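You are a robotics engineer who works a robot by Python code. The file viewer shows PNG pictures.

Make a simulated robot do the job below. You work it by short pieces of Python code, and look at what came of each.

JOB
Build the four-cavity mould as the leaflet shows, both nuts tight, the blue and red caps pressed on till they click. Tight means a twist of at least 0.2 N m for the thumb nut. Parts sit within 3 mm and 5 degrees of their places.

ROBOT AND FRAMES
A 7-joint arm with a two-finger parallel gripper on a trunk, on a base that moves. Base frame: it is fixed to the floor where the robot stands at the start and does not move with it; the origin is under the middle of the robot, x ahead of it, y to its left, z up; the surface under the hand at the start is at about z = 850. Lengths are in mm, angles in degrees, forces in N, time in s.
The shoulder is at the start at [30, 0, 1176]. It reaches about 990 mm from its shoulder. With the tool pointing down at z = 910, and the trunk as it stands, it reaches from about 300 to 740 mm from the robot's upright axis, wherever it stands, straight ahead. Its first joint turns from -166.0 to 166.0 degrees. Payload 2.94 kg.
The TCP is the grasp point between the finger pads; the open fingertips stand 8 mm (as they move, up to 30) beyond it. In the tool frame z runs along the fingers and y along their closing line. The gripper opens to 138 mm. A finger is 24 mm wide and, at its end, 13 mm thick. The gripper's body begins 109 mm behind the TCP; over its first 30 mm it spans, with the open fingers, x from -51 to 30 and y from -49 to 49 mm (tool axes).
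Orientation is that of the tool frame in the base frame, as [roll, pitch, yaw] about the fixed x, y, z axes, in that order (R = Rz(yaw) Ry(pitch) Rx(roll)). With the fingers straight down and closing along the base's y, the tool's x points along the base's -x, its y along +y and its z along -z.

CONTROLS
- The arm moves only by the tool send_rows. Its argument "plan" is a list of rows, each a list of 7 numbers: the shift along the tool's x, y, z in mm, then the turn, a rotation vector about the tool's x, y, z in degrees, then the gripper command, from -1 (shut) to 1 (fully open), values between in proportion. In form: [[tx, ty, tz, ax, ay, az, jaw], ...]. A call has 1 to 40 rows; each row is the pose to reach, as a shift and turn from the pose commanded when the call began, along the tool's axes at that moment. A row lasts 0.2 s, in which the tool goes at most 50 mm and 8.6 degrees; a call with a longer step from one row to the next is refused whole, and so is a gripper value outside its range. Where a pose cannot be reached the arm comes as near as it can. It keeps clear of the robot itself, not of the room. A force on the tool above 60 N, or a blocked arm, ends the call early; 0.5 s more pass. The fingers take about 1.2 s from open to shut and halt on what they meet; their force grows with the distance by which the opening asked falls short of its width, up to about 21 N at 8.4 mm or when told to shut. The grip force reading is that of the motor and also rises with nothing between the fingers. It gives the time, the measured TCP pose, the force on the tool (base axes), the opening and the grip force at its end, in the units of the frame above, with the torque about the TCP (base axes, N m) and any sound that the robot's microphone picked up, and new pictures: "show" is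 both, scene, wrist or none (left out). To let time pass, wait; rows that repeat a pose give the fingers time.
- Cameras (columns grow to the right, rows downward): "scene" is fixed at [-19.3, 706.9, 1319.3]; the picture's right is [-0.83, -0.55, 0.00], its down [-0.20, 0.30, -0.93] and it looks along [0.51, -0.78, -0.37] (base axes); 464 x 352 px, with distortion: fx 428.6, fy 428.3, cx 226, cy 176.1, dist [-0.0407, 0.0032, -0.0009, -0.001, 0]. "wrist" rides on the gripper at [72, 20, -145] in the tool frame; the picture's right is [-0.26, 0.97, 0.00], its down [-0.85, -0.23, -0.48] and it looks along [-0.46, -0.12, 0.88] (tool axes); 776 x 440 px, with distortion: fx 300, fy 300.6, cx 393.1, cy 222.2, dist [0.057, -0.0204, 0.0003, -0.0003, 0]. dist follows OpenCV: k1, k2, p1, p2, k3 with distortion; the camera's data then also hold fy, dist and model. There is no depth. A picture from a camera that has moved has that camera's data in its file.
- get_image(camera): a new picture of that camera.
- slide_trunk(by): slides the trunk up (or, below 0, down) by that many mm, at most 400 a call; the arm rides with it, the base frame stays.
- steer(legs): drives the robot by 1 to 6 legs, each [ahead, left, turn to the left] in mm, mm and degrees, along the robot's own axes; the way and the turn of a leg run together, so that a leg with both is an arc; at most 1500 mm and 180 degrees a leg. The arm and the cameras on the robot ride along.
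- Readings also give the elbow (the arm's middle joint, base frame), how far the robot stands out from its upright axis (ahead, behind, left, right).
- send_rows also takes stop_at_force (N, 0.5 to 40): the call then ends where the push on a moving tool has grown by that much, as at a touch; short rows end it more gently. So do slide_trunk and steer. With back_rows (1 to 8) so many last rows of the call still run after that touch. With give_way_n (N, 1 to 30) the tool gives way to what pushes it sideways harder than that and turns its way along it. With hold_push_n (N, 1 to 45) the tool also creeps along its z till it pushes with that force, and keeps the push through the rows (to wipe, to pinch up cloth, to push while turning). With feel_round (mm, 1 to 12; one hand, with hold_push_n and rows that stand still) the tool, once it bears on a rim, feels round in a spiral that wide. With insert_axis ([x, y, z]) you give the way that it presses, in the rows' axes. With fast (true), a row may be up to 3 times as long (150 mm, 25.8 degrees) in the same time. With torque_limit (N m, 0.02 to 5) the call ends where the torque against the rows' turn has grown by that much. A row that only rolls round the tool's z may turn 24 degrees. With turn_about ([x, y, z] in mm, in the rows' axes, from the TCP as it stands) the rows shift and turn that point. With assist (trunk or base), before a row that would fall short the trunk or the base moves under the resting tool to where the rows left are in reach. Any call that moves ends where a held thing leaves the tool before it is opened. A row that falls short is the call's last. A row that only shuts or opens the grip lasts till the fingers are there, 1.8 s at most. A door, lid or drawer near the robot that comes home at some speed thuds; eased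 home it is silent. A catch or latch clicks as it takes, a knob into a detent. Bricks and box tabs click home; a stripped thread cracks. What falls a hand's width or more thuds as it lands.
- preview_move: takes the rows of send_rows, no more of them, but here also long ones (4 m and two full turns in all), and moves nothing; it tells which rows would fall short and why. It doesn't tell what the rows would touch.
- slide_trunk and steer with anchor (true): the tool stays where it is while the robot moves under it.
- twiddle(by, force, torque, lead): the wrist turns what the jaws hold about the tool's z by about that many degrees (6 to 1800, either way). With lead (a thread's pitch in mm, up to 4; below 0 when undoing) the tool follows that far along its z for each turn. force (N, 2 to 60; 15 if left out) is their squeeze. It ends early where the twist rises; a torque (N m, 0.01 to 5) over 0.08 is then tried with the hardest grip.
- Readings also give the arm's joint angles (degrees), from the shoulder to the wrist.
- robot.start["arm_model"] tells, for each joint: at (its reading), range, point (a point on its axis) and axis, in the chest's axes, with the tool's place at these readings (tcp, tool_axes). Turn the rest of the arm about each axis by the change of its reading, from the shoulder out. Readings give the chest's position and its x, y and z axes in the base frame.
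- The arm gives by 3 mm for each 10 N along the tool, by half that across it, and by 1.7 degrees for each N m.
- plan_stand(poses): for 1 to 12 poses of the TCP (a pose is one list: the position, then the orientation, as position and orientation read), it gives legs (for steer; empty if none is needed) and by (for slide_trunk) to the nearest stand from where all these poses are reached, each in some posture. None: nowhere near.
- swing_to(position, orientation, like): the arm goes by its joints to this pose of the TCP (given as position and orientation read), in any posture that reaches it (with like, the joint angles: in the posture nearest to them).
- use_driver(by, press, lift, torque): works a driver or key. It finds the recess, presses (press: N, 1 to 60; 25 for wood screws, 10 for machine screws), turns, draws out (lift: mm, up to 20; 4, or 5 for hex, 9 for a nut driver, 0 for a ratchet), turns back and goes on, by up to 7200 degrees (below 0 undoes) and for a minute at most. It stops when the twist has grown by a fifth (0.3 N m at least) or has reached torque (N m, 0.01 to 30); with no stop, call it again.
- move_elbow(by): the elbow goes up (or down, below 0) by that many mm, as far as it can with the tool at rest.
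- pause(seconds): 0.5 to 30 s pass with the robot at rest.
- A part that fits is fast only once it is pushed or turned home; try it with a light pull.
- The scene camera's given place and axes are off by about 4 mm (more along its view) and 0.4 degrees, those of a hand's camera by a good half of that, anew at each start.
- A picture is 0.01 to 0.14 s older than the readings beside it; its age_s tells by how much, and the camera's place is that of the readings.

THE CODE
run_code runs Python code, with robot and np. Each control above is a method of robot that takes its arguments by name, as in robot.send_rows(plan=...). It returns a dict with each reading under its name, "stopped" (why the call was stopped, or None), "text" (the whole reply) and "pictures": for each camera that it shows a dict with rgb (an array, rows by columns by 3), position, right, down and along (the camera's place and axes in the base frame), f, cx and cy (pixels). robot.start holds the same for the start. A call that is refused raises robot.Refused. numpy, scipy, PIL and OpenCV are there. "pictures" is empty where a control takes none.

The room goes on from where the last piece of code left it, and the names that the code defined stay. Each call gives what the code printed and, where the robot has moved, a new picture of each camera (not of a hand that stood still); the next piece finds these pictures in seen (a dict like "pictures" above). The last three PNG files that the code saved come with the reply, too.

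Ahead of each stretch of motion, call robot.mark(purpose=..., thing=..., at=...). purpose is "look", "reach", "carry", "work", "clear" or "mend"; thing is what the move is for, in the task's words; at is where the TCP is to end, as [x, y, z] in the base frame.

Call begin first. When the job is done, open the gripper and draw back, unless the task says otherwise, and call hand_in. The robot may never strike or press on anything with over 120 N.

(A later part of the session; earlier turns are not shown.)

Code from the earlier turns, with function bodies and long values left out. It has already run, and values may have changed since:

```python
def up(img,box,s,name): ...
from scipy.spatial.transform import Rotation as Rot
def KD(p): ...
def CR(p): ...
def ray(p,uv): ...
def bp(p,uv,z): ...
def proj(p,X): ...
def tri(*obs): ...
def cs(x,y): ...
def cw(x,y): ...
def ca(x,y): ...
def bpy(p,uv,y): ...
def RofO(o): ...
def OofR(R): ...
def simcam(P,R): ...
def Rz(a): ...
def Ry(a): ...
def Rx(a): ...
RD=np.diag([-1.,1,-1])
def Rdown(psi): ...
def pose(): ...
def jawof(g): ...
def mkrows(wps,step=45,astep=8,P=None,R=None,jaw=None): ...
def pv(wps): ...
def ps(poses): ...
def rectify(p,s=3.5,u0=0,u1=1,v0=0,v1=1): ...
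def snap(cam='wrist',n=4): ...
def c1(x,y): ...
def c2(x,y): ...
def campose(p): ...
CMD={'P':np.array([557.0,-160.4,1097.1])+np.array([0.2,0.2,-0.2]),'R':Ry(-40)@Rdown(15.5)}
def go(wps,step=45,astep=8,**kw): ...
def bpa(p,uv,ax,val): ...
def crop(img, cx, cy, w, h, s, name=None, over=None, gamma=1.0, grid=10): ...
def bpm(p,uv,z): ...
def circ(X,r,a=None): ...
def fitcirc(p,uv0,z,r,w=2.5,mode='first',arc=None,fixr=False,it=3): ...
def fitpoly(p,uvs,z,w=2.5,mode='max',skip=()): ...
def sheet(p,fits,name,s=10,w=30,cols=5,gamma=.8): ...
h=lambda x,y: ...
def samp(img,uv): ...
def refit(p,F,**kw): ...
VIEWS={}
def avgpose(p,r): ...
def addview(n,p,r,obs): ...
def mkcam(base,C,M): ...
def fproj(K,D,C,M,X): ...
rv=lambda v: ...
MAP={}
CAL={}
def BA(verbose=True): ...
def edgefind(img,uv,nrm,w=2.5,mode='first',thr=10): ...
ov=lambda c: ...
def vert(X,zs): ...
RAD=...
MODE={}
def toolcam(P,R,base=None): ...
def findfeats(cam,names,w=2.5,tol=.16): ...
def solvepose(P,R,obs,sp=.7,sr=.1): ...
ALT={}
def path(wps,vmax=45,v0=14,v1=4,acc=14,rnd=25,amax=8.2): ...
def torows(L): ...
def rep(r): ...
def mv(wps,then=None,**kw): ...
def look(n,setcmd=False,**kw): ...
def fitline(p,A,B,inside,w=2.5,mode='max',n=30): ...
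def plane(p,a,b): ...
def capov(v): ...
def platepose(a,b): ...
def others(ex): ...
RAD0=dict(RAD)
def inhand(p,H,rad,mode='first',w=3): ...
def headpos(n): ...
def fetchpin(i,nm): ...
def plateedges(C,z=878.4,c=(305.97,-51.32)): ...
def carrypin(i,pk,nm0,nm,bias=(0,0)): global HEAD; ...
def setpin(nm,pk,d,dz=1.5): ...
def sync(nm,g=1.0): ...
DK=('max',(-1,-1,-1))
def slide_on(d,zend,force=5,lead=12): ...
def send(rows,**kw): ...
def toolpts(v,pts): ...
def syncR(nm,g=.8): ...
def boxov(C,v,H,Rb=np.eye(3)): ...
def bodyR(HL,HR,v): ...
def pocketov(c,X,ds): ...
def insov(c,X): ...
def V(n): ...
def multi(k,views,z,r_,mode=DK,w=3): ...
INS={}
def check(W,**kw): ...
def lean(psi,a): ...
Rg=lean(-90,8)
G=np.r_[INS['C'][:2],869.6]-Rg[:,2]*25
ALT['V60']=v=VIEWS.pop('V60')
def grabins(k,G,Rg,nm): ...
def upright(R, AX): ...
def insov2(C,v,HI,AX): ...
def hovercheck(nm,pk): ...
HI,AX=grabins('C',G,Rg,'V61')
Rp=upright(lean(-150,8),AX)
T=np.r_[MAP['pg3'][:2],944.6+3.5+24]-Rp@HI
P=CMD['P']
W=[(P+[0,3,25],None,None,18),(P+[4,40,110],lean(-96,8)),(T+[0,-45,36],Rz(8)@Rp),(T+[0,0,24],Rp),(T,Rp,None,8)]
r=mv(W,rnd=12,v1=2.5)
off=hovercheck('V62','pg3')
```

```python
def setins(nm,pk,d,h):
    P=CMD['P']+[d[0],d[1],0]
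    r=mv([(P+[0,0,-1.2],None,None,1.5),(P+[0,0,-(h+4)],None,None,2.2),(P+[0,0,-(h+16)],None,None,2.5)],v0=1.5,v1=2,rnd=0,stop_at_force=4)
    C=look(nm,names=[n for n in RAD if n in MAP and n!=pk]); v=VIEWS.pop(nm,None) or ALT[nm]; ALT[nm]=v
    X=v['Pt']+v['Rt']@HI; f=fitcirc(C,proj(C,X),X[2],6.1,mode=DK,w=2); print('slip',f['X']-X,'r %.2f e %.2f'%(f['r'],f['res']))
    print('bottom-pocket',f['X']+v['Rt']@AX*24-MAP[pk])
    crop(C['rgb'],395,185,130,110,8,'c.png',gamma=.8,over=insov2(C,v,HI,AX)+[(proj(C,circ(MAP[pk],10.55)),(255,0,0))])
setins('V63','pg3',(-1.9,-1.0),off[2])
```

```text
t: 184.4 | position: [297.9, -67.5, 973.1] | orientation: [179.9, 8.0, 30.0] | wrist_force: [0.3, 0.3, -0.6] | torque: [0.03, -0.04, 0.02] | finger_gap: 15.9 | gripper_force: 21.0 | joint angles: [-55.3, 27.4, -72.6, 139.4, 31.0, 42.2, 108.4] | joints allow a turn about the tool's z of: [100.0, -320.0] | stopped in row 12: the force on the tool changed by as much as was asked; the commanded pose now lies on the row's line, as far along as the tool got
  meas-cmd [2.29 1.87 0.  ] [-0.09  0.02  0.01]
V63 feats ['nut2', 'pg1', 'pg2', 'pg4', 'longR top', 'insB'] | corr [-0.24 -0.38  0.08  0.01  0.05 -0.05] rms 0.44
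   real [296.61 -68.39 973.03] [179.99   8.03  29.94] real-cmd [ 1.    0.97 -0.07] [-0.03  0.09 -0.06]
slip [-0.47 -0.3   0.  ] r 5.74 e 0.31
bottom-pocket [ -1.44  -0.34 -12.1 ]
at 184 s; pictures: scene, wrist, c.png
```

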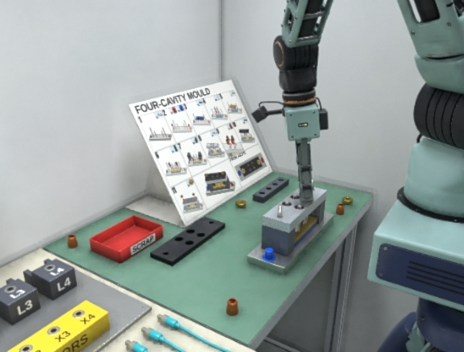

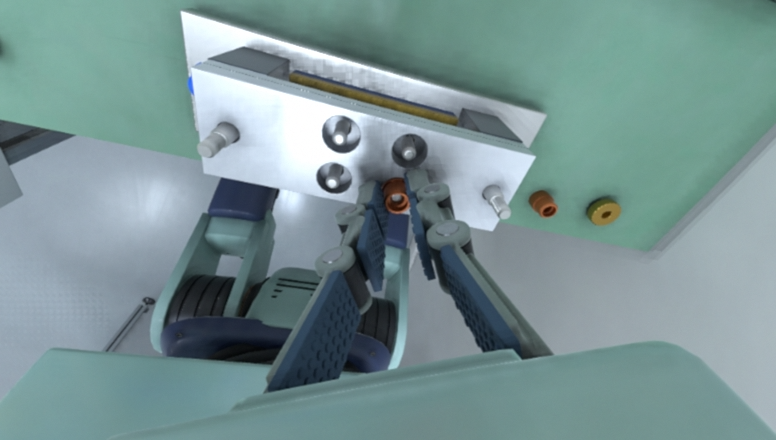

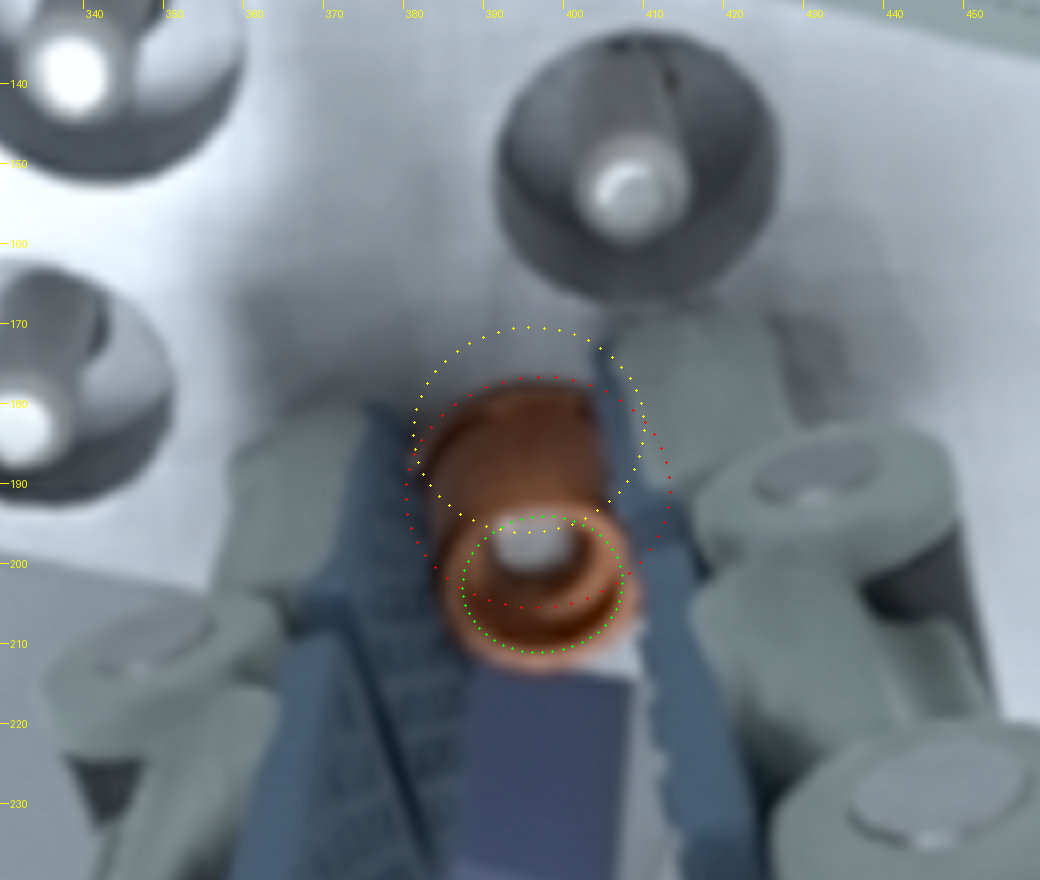

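```python
RAD.pop('pg3'); sync('V63',.8)
Rg=Rdown(-170); G=np.r_[INS['B'][:2],893.2]
robot.mark(purpose='clear',thing='cavity insert 1',at=[297,-70,1010])
send([[0,0,0,0,0,0,jawof(23)]]); P=CMD['P']
W=[(P+[0,0,20],None,None,12),(P+[-3,-10,44],None),(G+[6,30,122],Rg,jawof(28)),(G+[0,0,85],Rg),(G+[0,0,17],Rg,None,18)]
check(W,rnd=12,v1=3,v0=8)
robot.mark(purpose='reach',thing='cavity insert 2',at=list(map(float,G)))
r=mv(W,rnd=12,v1=3,v0=8)
C=look('V64',show='a.png'); ALT['V64']=v=VIEWS.pop('V64')
print(v['Rt'].T@(MAP['insB']-v['Pt']))
```

```text
t: 184.9 | position: [297.8, -67.4, 973.1] | orientation: [-180.0, 8.0, 30.0] | wrist_force: [0.4, 0.0, 0.5] | mean force: [0.36, 0.45, -0.08] | torque: [-0.01, 0.0, -0.01] | finger_gap: 22.9 | gripper_force: 0.0 | joint angles: [-55.3, 27.4, -72.5, 139.4, 31.0, 42.2, 108.4] | joints allow a turn about the tool's z of: [100.0, -320.0]
  meas-cmd [1.39 1.19 0.06] [-0.    0.07  0.  ]
every row is in reach
t: 188.0 | position: [266.9, -226.8, 911.0] | orientation: [180.0, -0.2, 9.9] | wrist_force: [0.5, 0.1, -0.3] | torque: [0.0, 0.02, 0.01] | finger_gap: 27.3 | gripper_force: 0.0 | joint angles: [-0.5, 33.0, -49.7, 136.1, 51.8, 32.0, 78.8] | joints allow a turn about the tool's z of: [110.0, -360.0]
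  meas-cmd [-1.07  2.95  0.8 ] [ 0.03 -0.2  -0.1 ]
V64 feats ['nut2'] | corr [ 0.61 -0.53 -0.04 -0.01 -0.01  0.01] rms 0.14
   real [ 267.08 -227.43  911.21] [179.98  -0.15   9.88] real-cmd [-0.88  2.33  1.01] [ 0.01 -0.15 -0.12]
[ 0.38  2.43 36.91]
at 188 s; pictures: scene, wrist, a.png
```

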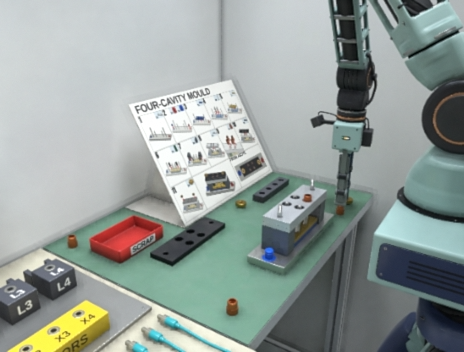

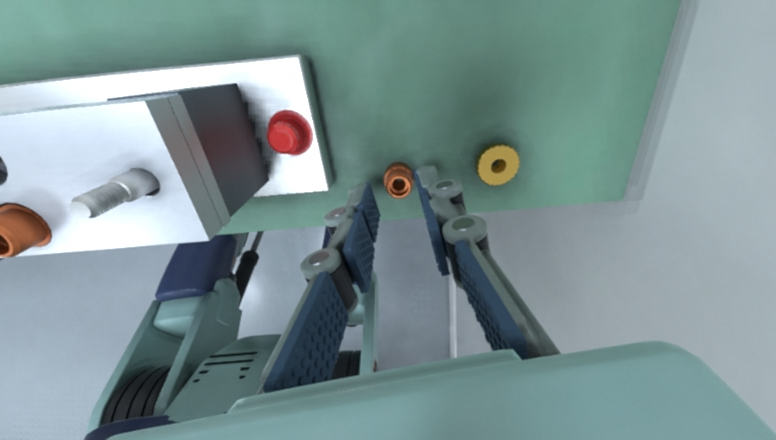

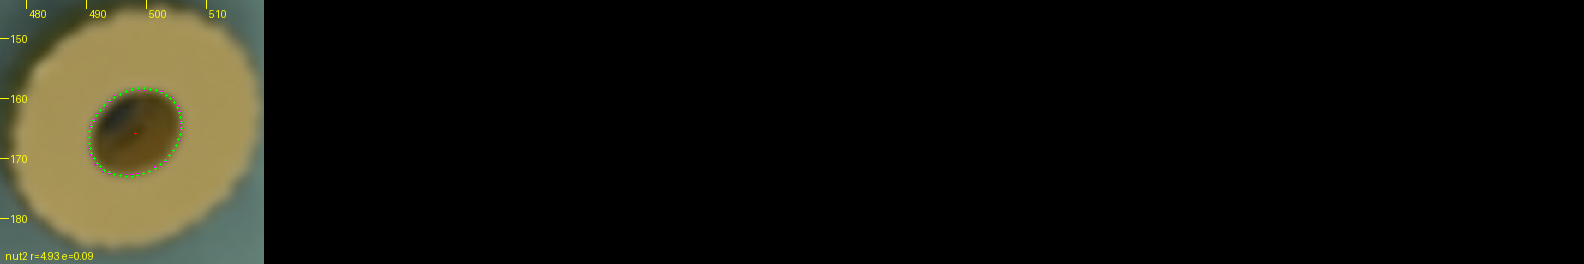

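```python
sync('V64',.85)
HI,AX=grabins('B',G,Rg,'V65')
v=ALT['V65']; crop(v['cam']['rgb'],395,190,60,60,12,'c.png',gamma=.8,over=insov2(v['cam'],v,HI,AX))
```

```text
t: 189.7 | position: [267.1, -230.5, 891.6] | orientation: [-179.9, -0.2, 10.0] | wrist_force: [0.4, 0.4, -0.4] | torque: [0.04, -0.02, -0.01] | finger_gap: 17.2 | gripper_force: 20.3 | joint angles: [3.4, 35.3, -45.4, 135.7, 56.0, 29.9, 74.9] | joints allow a turn about the tool's z of: [110.0, -360.0]
  meas-cmd [-0.87 -0.75 -1.6 ] [ 0.13 -0.18  0.  ]
V65 feats ['nut2'] | corr [ 0.04 -0.02 -0.01 -0.   -0.    0.  ] rms 0.01
   real [ 267.03 -229.95  891.68] [-179.9    -0.16    9.98] real-cmd [-0.94 -0.19 -1.52] [ 0.13 -0.14 -0.02]
in hand [ 0.99  0.38 17.39] r 5.98 e 0.20 table [ 0.15 -0.35  0.  ]
at 190 s; pictures: scene, wrist, c.png
```

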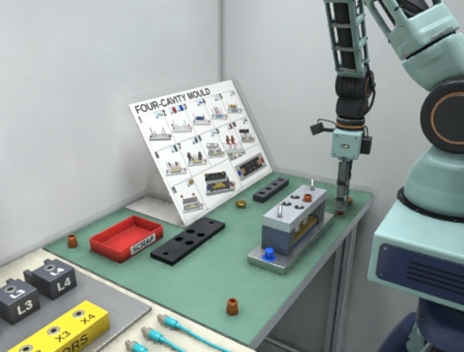

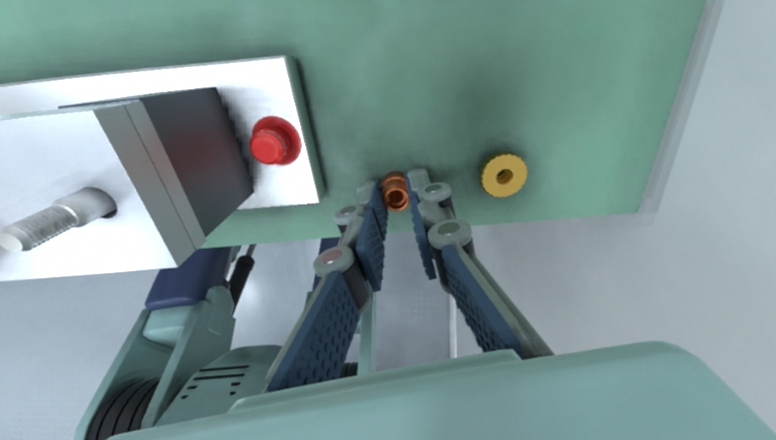

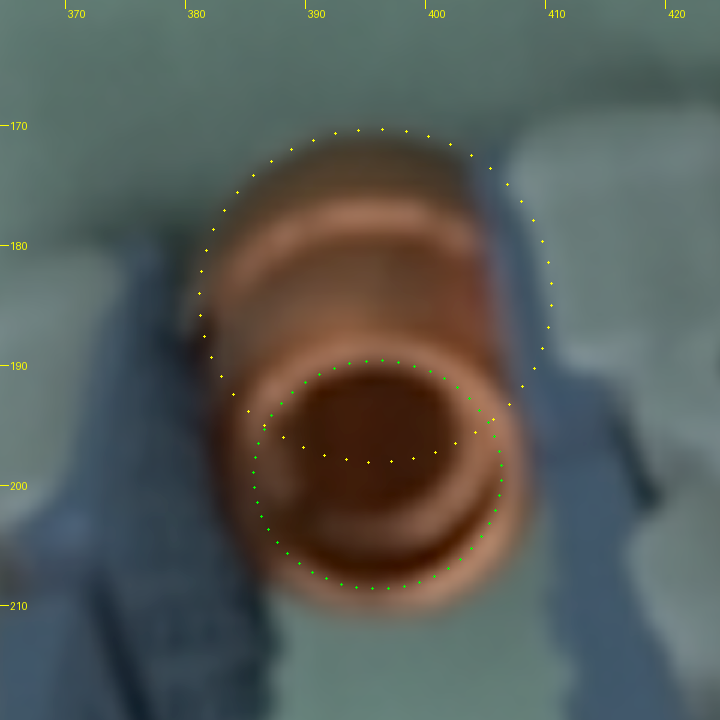

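```python
sync('V65',.6)
Rp=upright(Rdown(-170),AX); T=np.r_[MAP['pg4'][:2],944.6+3.5+24]-Rp@HI
robot.mark(purpose='carry',thing='cavity insert 2',at=[float(T[0]),float(T[1]),970.])
P=CMD['P']
W=[(P+[0,0,40],None),(P+[12,18,128],None),(T+[0,-12,30],Rp),(T+[0,0,20],Rp),(T,Rp,None,8)]
check(W,rnd=12,v1=2.5); r=mv(W,rnd=12,v1=2.5)
off=hovercheck('V66','pg4')
```

```text
every row is in reach
t: 192.4 | position: [320.9, -72.9, 990.1] | orientation: [180.0, -0.1, 9.9] | wrist_force: [0.1, 0.8, -0.8] | torque: [0.04, -0.01, 0.0] | finger_gap: 17.2 | gripper_force: 21.3 | joint angles: [-56.0, 23.2, -77.7, 139.3, 35.7, 41.3, 121.0] | joints allow a turn about the tool's z of: [80.0, -320.0]
  meas-cmd [ 1.72 -1.44  0.62] [-0.11  0.04 -0.1 ]
V66 feats ['nut2', 'longL top', 'pg2', 'insA'] | corr [-0.57 -0.74  0.39  0.09  0.08  0.05] rms 0.84
   real [320.48 -73.12 990.46] [-179.89   -0.02    9.91] real-cmd [ 1.3  -1.66  0.97] [-0.01  0.14 -0.09]
slip [-0.04  0.15  0.  ] r 5.99 e 0.13
bottom-pocket [ 1.16 -1.53  8.61]
at 192 s; pictures: scene, wrist, a.png, c.png
```

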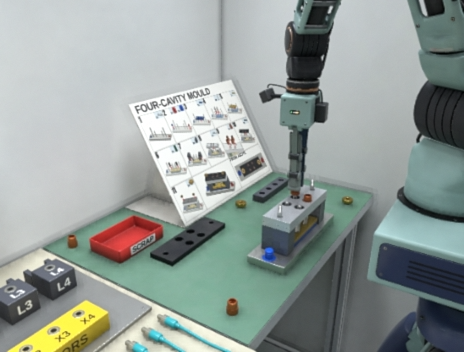

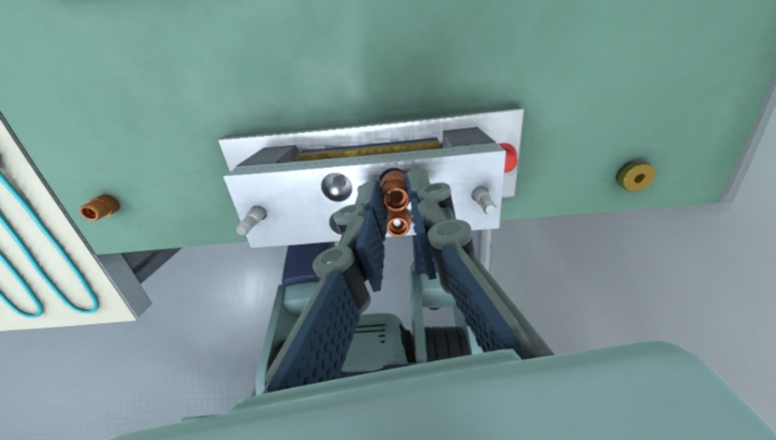

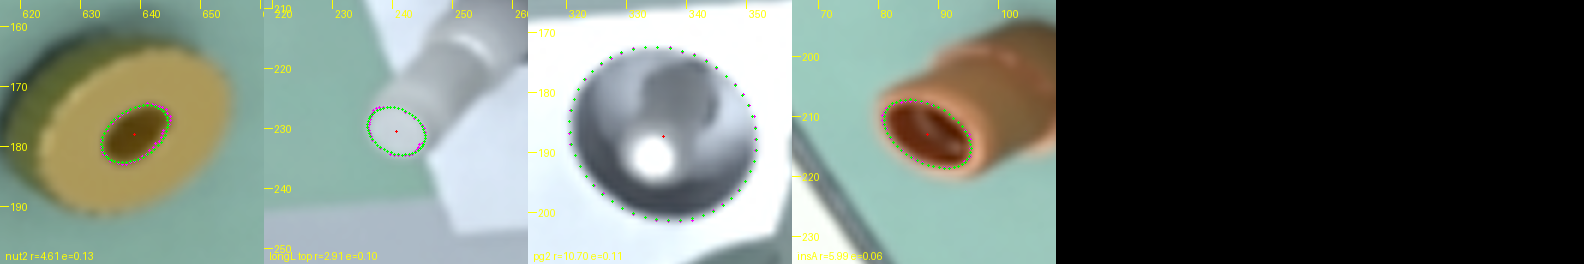

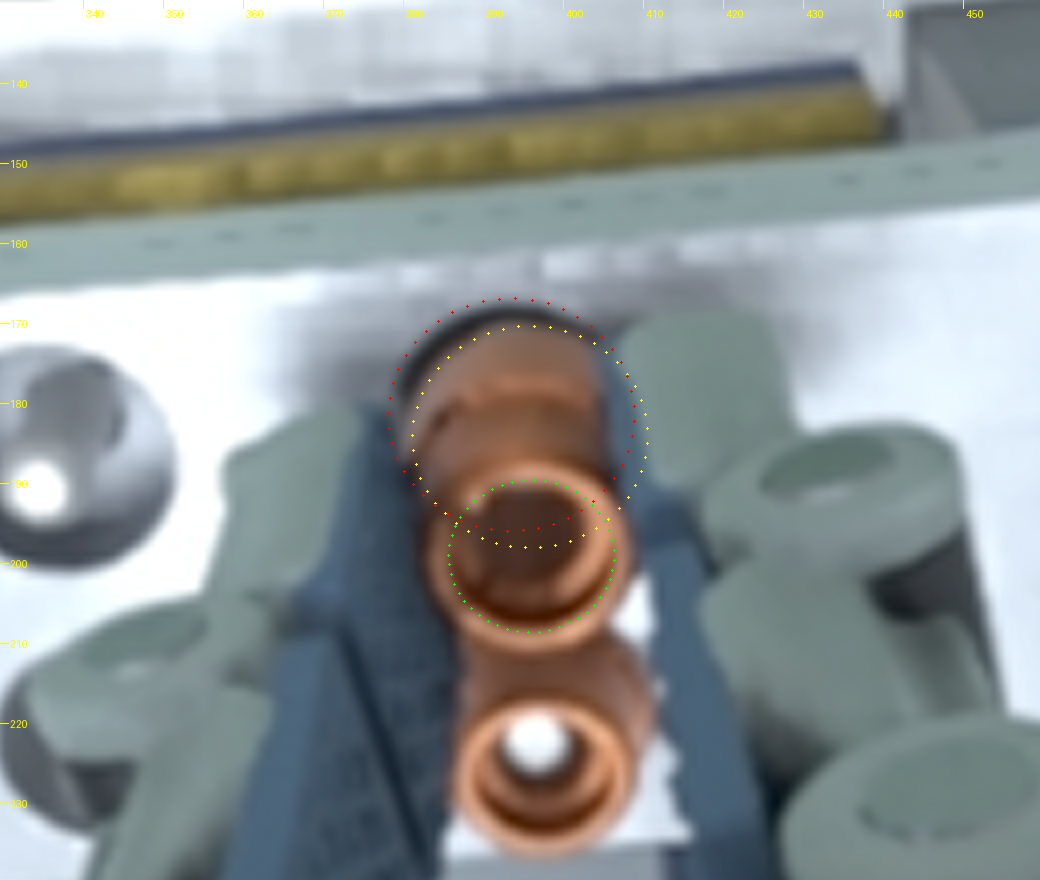

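```python
print({k:(f['X']-MAP[k]).round(2).tolist() for k,f in ALT['V66']['F'].items()})
setins('V67','pg4',(-1.25,1.2),off[2])
```

```text
{'nut2': [0.12, 0.06, 0.0], 'longL top': [0.04, 0.2, 0.0], 'pg2': [-0.26, -0.05, 0.0], 'insA': [0.19, -0.18, 0.0]}
t: 195.2 | position: [318.6, -71.4, 971.7] | orientation: [-179.9, -0.2, 9.9] | wrist_force: [0.5, 1.1, 0.1] | torque: [0.01, 0.0, 0.01] | finger_gap: 17.2 | gripper_force: 20.3 | joint angles: [-50.4, 24.8, -71.5, 140.4, 40.0, 38.4, 117.3] | joints allow a turn about the tool's z of: [80.0, -330.0] | stopped in row 11: the force on the tool changed by as much as was asked; the commanded pose now lies on the row's line, as far along as the tool got
  meas-cmd [ 0.67 -1.14 -0.  ] [ 0.   -0.04 -0.1 ]
V67 feats ['nut2', 'longL top', 'pg2', 'insA'] | corr [ 0.36 -0.64 -0.07  0.04  0.05  0.04] rms 0.86
   real [318.94 -72.41 971.25] [-179.85   -0.13    9.92] real-cmd [ 1.01 -2.15 -0.45] [ 0.04  0.04 -0.08]
slip [-0.12  0.12  0.  ] r 5.99 e 0.16
bottom-pocket [ -0.39  -0.8  -10.6 ]
at 195 s; pictures: scene, wrist, c.png
```

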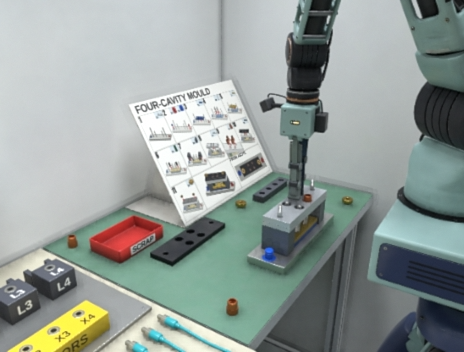

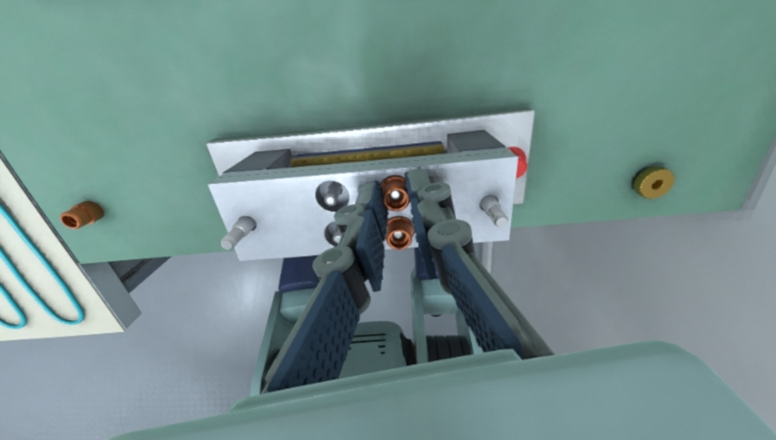

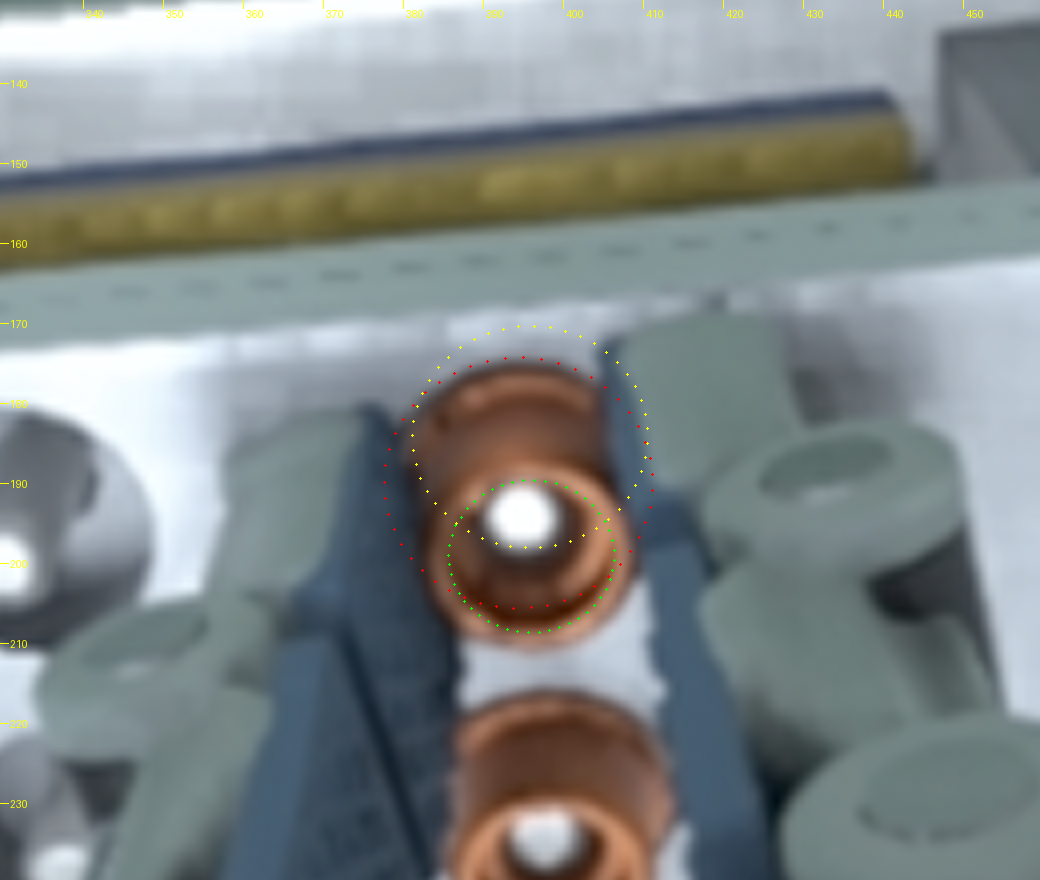

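```python
RAD.pop('pg4'); sync('V67',.8); MAP['pg2']=MAP['pg2']+[-.3,0,0]; MAP['pg1']=MAP['pg1']+[-.3,0,0]
Rg=Rdown(-170); G=np.r_[INS['A'][:2],894.6]
robot.mark(purpose='clear',thing='cavity insert 2',at=[319,-70,1010])
send([[0,0,-.5,0,0,0,jawof(23.5)]]); P=CMD['P']
W=[(P+[0,0,20],None,None,12),(P+[3,12,44],None),(G+[12,-110,120],Rg,jawof(28)),(G+[0,-5,70],Rg),(G+[0,0,17],Rg,None,16)]
check(W,rnd=12,v1=3,v0=8)
robot.mark(purpose='reach',thing='cavity insert 3',at=list(map(float,G)))
r=mv(W,rnd=12,v1=3,v0=8)
C=look('V68',show='a.png'); ALT['V68']=v=VIEWS.pop('V68',None) or ALT['V68']
print(v['Rt'].T@(MAP['insA']-v['Pt']))
s,_=snap('scene',4); crop(s['rgb'],295,210,80,70,12,'c.png')
```

```text
t: 195.8 | position: [318.6, -71.4, 971.7] | orientation: [-179.9, -0.2, 9.9] | wrist_force: [-0.8, 0.6, -0.1] | torque: [0.01, 0.01, -0.01] | finger_gap: 23.2 | gripper_force: 0.1 | joint angles: [-50.4, 24.8, -71.5, 140.4, 40.0, 38.3, 117.3] | joints allow a turn about the tool's z of: [80.0, -330.0]
  meas-cmd [-0.14  0.58 -0.14] [ 0.   -0.04 -0.1 ]
every row is in reach
t: 199.3 | position: [290.1, 220.3, 910.7] | orientation: [180.0, -0.1, 10.0] | wrist_force: [0.3, 0.3, -0.2] | torque: [-0.01, -0.01, 0.01] | finger_gap: 27.4 | gripper_force: 0.1 | joint angles: [-94.7, 44.2, -63.2, 134.1, 64.7, 43.5, 153.1] | joints allow a turn about the tool's z of: [20.0, -360.0]
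  meas-cmd [-0.58 -0.26 -0.9 ] [ 0.02 -0.1  -0.  ]
V68 feats [] | corr None rms None
   real [289.53 220.52 910.62] [-179.99   -0.12    9.98] real-cmd [-1.15 -0.04 -0.98] [ 0.03 -0.12 -0.02]
[ 1.07  0.17 36.32]
at 199 s; pictures: scene, wrist, c.png
```

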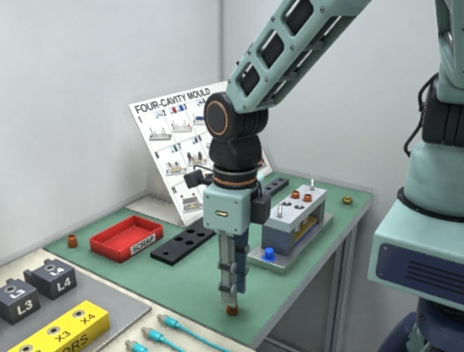

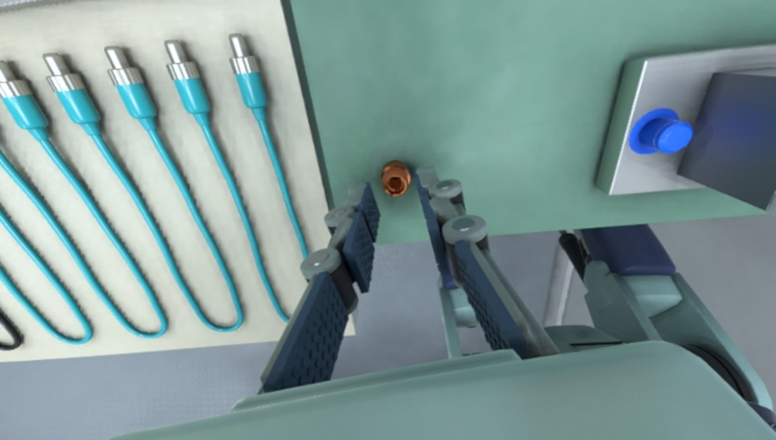

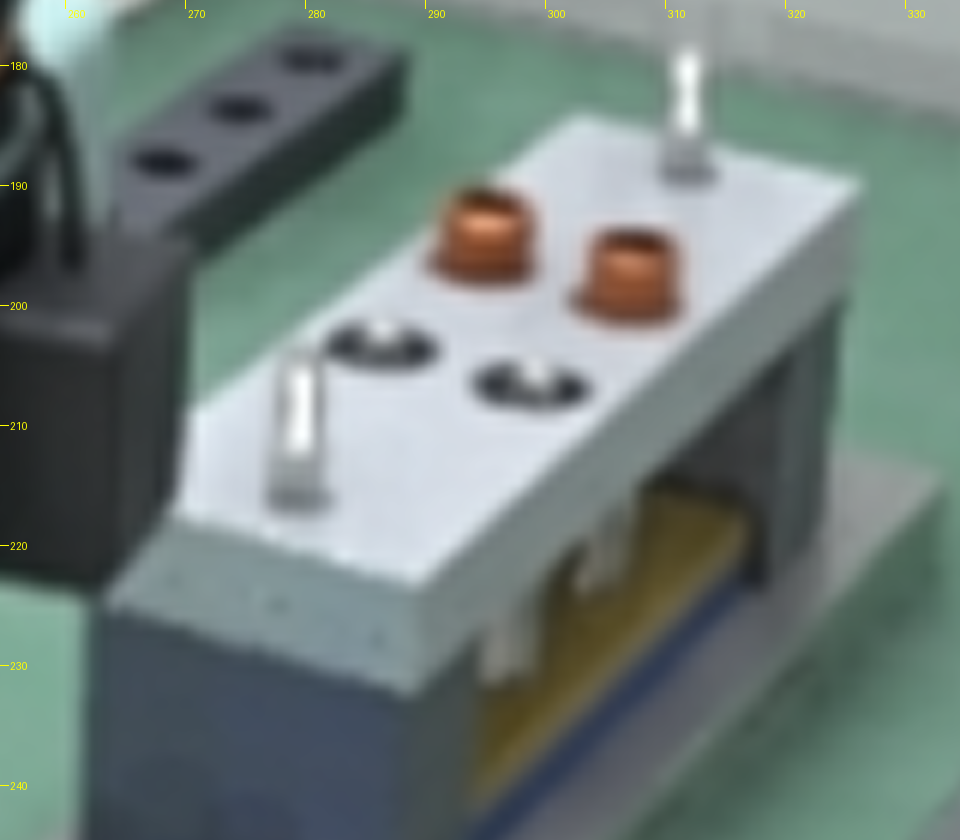

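```python
f=fitcirc(C,proj(C,MAP['insA']),874.3,6.1,mode=('near',(-1,-1,-1)),w=2); print(f['X']-MAP['insA'],f['r'],f['res']); assert np.linalg.norm(f['X']-MAP['insA'])<1.8
sync('V68',.6)
HI,AX=grabins('A',G,Rg,'V69')
v=ALT['V69']; crop(v['cam']['rgb'],395,190,60,60,12,'b.png',gamma=.8,over=insov2(v['cam'],v,HI,AX))
Rp=upright(Rdown(-170),AX); T=np.r_[MAP['pg2'][:2],944.6+3.5+24]-Rp@HI
robot.mark(purpose='carry',thing='cavity insert 3',at=[float(T[0]),float(T[1]),972.])
P=CMD['P']
W=[(P+[0,0,35],None),(P+[15,-70,128],None),(T+[0,14,32],Rp),(T+[0,0,20],Rp),(T,Rp,None,8)]
check(W,rnd=12,v1=2.5); r=mv(W,rnd=12,v1=2.5)
off=hovercheck('V70','pg2')
```

```text
[1.41 0.2  0.  ] 5.984384959256802 0.16429804774643472
t: 201.0 | position: [290.6, 222.7, 894.7] | orientation: [-179.9, -0.1, 10.0] | wrist_force: [-0.4, 0.1, -0.5] | torque: [0.03, 0.01, -0.01] | finger_gap: 16.7 | gripper_force: 20.7 | joint angles: [-92.2, 45.9, -59.9, 133.6, 67.8, 42.2, 150.9] | joints allow a turn about the tool's z of: [20.0, -360.0]
  meas-cmd [-0.08  2.14  0.1 ] [ 0.12 -0.08  0.  ]
V69 feats [] | corr None rms None
   real [290.58 222.51 894.55] [-179.89   -0.07    9.96] real-cmd [-0.1   1.96 -0.05] [ 0.12 -0.05 -0.04]
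in hand [ 0.85 -0.03 20.25] r 6.29 e 0.31 table [0.75 2.17 0.  ]
every row is in reach
t: 203.9 | position: [321.1, -31.3, 992.3] | orientation: [180.0, -0.1, 10.0] | wrist_force: [0.1, -0.6, 0.3] | torque: [-0.01, 0.0, 0.01] | finger_gap: 16.7 | gripper_force: 20.6 | joint angles: [-67.2, 22.5, -80.8, 140.5, 35.0, 41.3, 129.3] | joints allow a turn about the tool's z of: [70.0, -330.0]
  meas-cmd [ 1.95  0.5  -0.05] [-0.11 -0.05 -0.  ]
V70 feats ['nut2', 'longR top'] | corr [-0.91  0.33  0.14  0.01  0.02 -0.06] rms 0.1
   real [319.97 -30.63 992.27] [179.99  -0.03   9.94] real-cmd [ 0.83  1.17 -0.08] [-0.12  0.01 -0.06]
slip [-0.29 -0.14  0.  ] r 6.03 e 0.19
bottom-pocket [0.52 0.93 7.57]
at 204 s; pictures: scene, wrist, b.png, a.png, c.png
```

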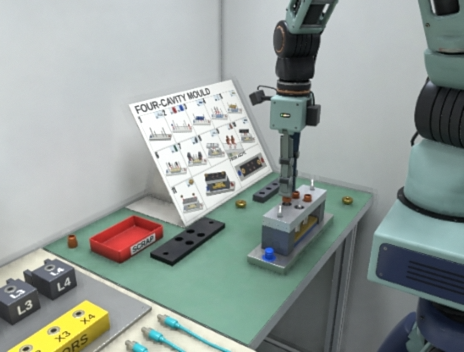

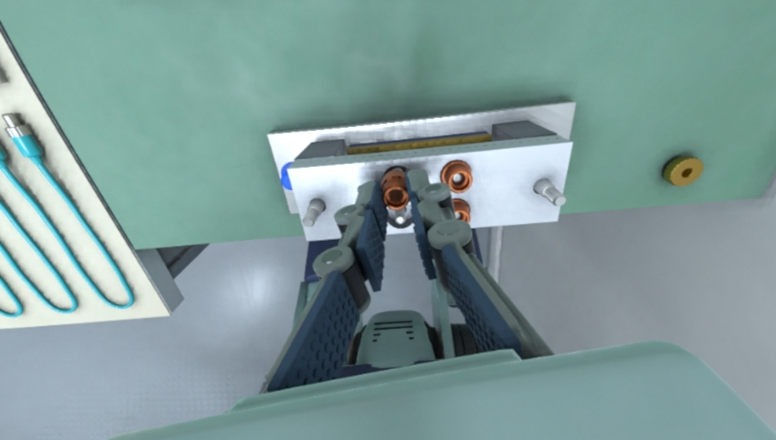

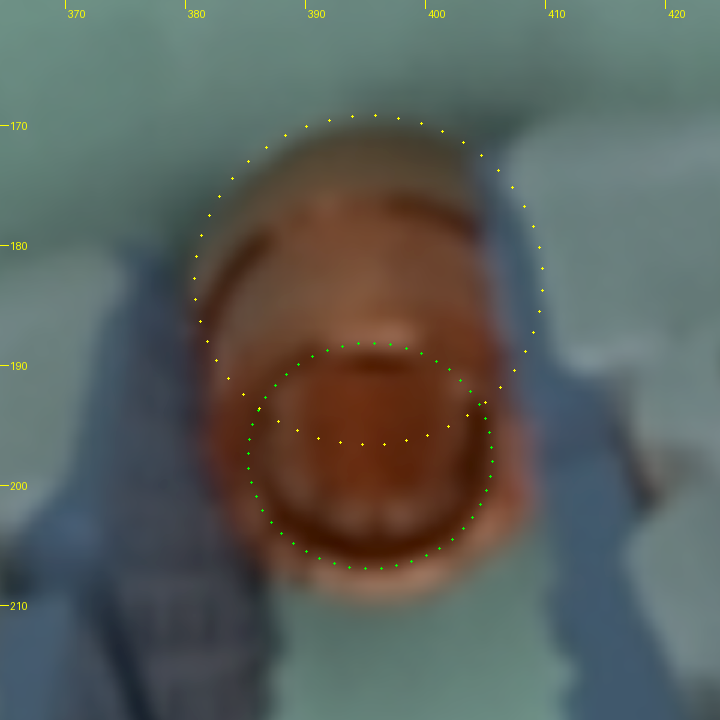

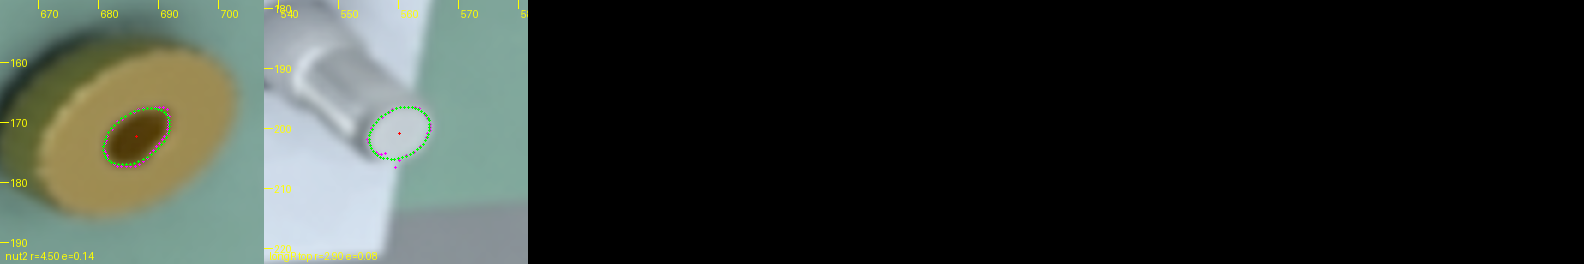

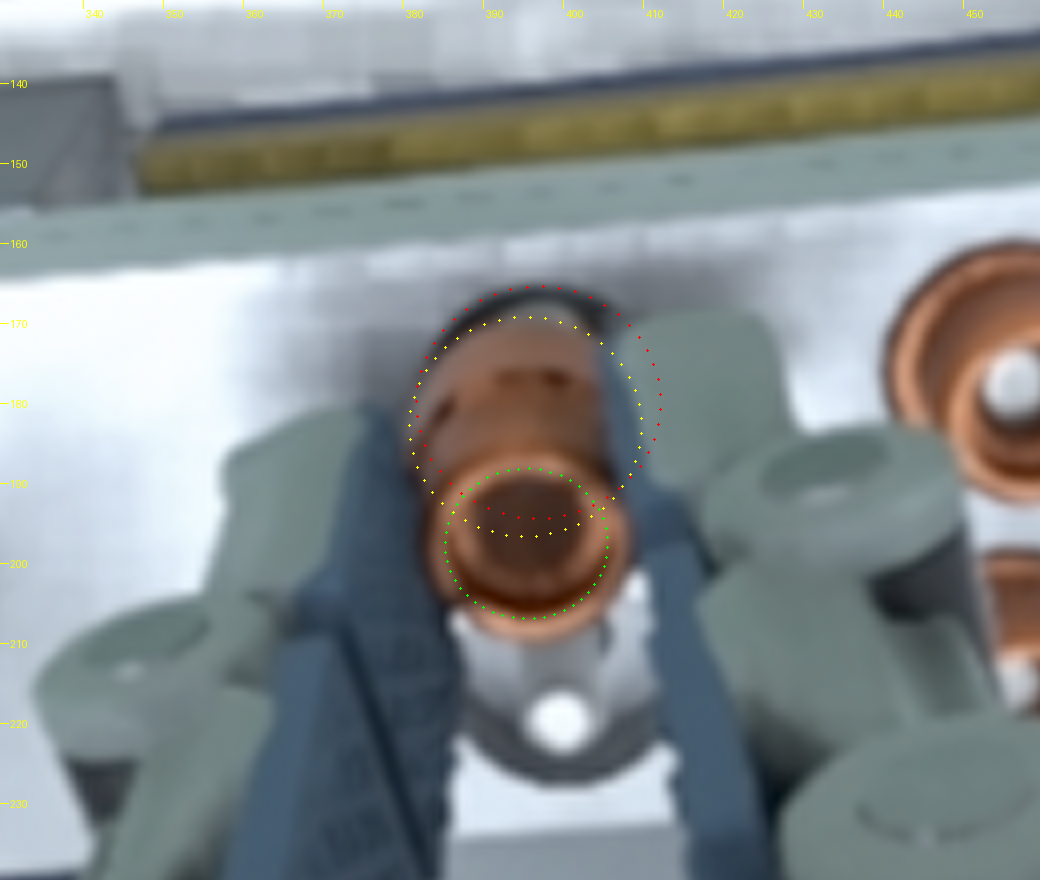

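```python
setins('V71','pg2',(-.5,-.6),off[2])
```

```text
t: 206.5 | position: [319.8, -31.8, 974.6] | orientation: [-179.9, -0.1, 10.0] | wrist_force: [-0.6, -0.2, 1.1] | torque: [0.01, 0.0, 0.0] | finger_gap: 16.7 | gripper_force: 21.0 | joint angles: [-60.4, 24.0, -73.8, 141.5, 39.2, 38.3, 125.4] | joints allow a turn about the tool's z of: [70.0, -330.0] | stopped in row 11: the force on the tool changed by as much as was asked; the commanded pose now lies on the row's line, as far along as the tool got
  meas-cmd [ 1.15  0.6  -0.  ] [-0.01 -0.03  0.  ]
V71 feats ['nut2', 'longR top'] | corr [ 0.17  0.16 -0.46  0.02  0.04 -0.07] rms 0.3
   real [319.64 -31.81 974.29] [-179.89   -0.06    9.9 ] real-cmd [ 1.    0.6  -0.31] [-0.01  0.01 -0.1 ]
slip [-0.27 -0.19  0.  ] r 6.05 e 0.22
bottom-pocket [  0.22  -0.21 -10.41]
at 207 s; pictures: scene, wrist, c.png
```

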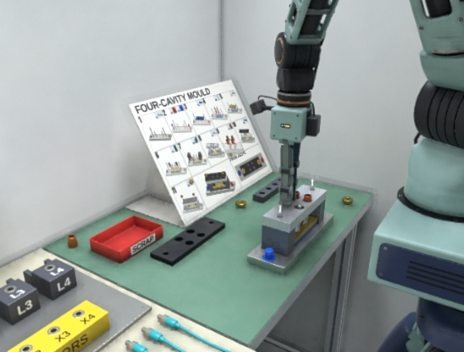

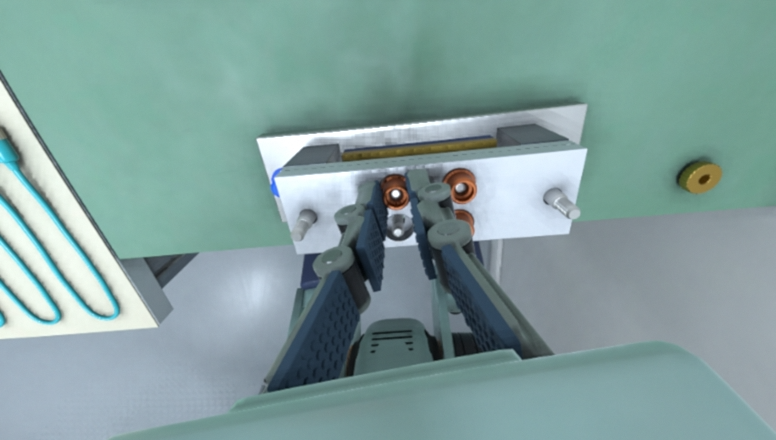

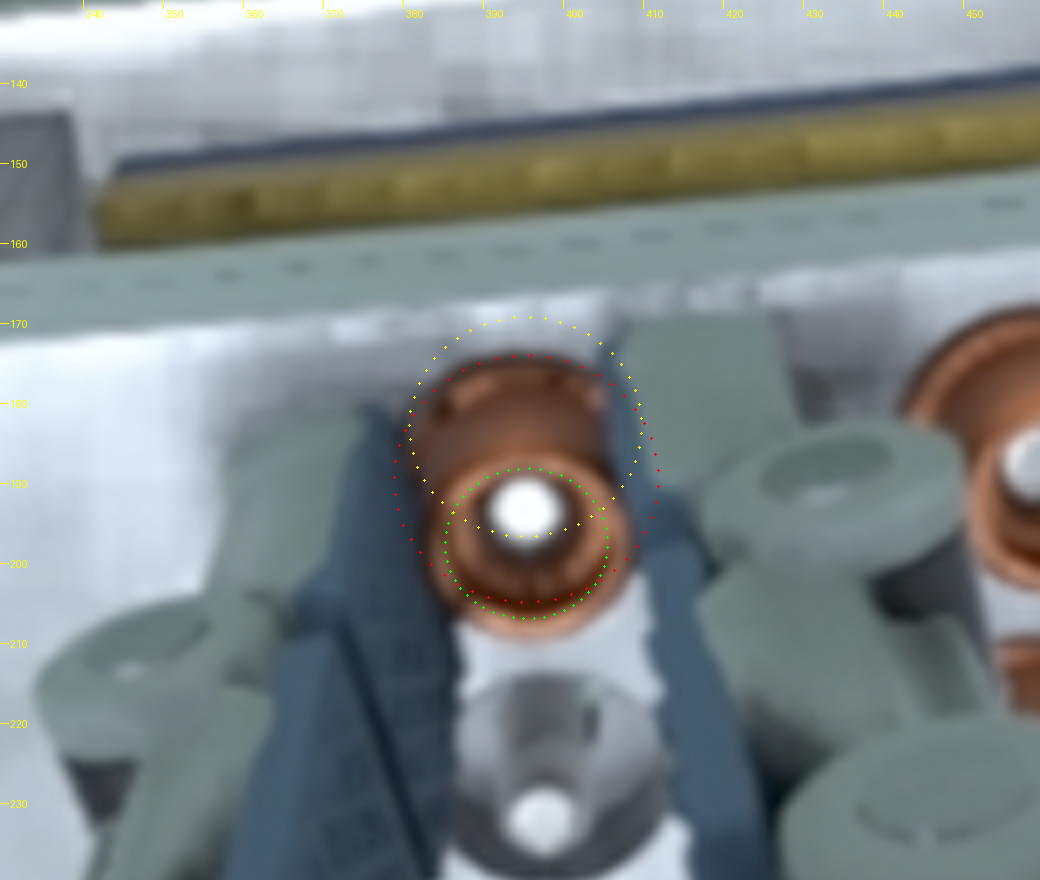

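```python
RAD.pop('pg2'); sync('V71',.8)
Rg=lean(0,8); G=np.r_[INS['D'][:2],870.2]-Rg[:,2]*25
robot.mark(purpose='clear',thing='cavity insert 3',at=[322,-30,1010])
send([[0,0,-.3,0,0,0,jawof(23.5)]]); P=CMD['P']
W=[(P+[0,0,20],None,None,12),(P+[8,6,44],None),((450,100,1025),lean(-88,4),jawof(28)),((600,222,1000),Rg),(G-Rg[:,2]*60,Rg),(G-Rg[:,2]*17,Rg,None,16)]
print(len(path(W,rnd=12,v1=3,v0=8))); check(W,rnd=12,v1=3,v0=8)
robot.mark(purpose='reach',thing='cavity insert 4',at=list(map(float,G)))
r=mv(W,rnd=12,v1=3,v0=8)
C=look('V72',show='a.png'); ALT['V72']=v=VIEWS.pop('V72',None) or ALT['V72']
print(v['Rt'].T@(MAP['insD']-v['Pt']),r['stands out'])
s,_=snap('scene',6); CS=CAL['scene']
crop(s['rgb'],297,200,50,40,20,'c.png',over=[(proj(CS,circ(MAP[k]+[0,0,12],7.5)),(0,255,0)) for k in ('pg2','pg3','pg4')])
```

```text
t: 207.1 | position: [319.7, -31.8, 974.5] | orientation: [-179.9, -0.1, 10.0] | wrist_force: [-0.3, 1.0, 0.0] | torque: [-0.01, 0.02, -0.01] | finger_gap: 23.3 | gripper_force: 0.1 | joint angles: [-60.4, 24.0, -73.8, 141.5, 39.2, 38.3, 125.4] | joints allow a turn about the tool's z of: [70.0, -330.0]
  meas-cmd [ 0.26  0.13 -0.15] [-0.01 -0.03  0.  ]
30
every row is in reach
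t: 213.6 | position: [676.9, 233.0, 910.0] | orientation: [179.7, 8.1, -179.9] | wrist_force: [0.2, 0.5, 0.3] | torque: [0.01, -0.01, -0.01] | finger_gap: 26.9 | gripper_force: 0.0 | joint angles: [-30.1, 62.0, -19.4, 59.3, 17.9, 53.5, 11.8] | joints allow a turn about the tool's z of: [180.0, -210.0]
  meas-cmd [ 1.42  2.39 -1.79] [ 0.3  -0.1   0.14]
V72 feats ['insD'] | corr [ 0.51 -0.35  0.32 -0.   -0.01 -0.  ] rms 0.13
   real [677.03 231.48 910.66] [ 179.69    8.11 -179.94] real-cmd [ 1.54  0.87 -1.13] [ 0.31 -0.11  0.1 ]
[ 0.87 -1.07 36.6 ] [710.0, 283.0, 283.0, 283.0]
at 214 s; pictures: scene, wrist, a.png, c.png
```

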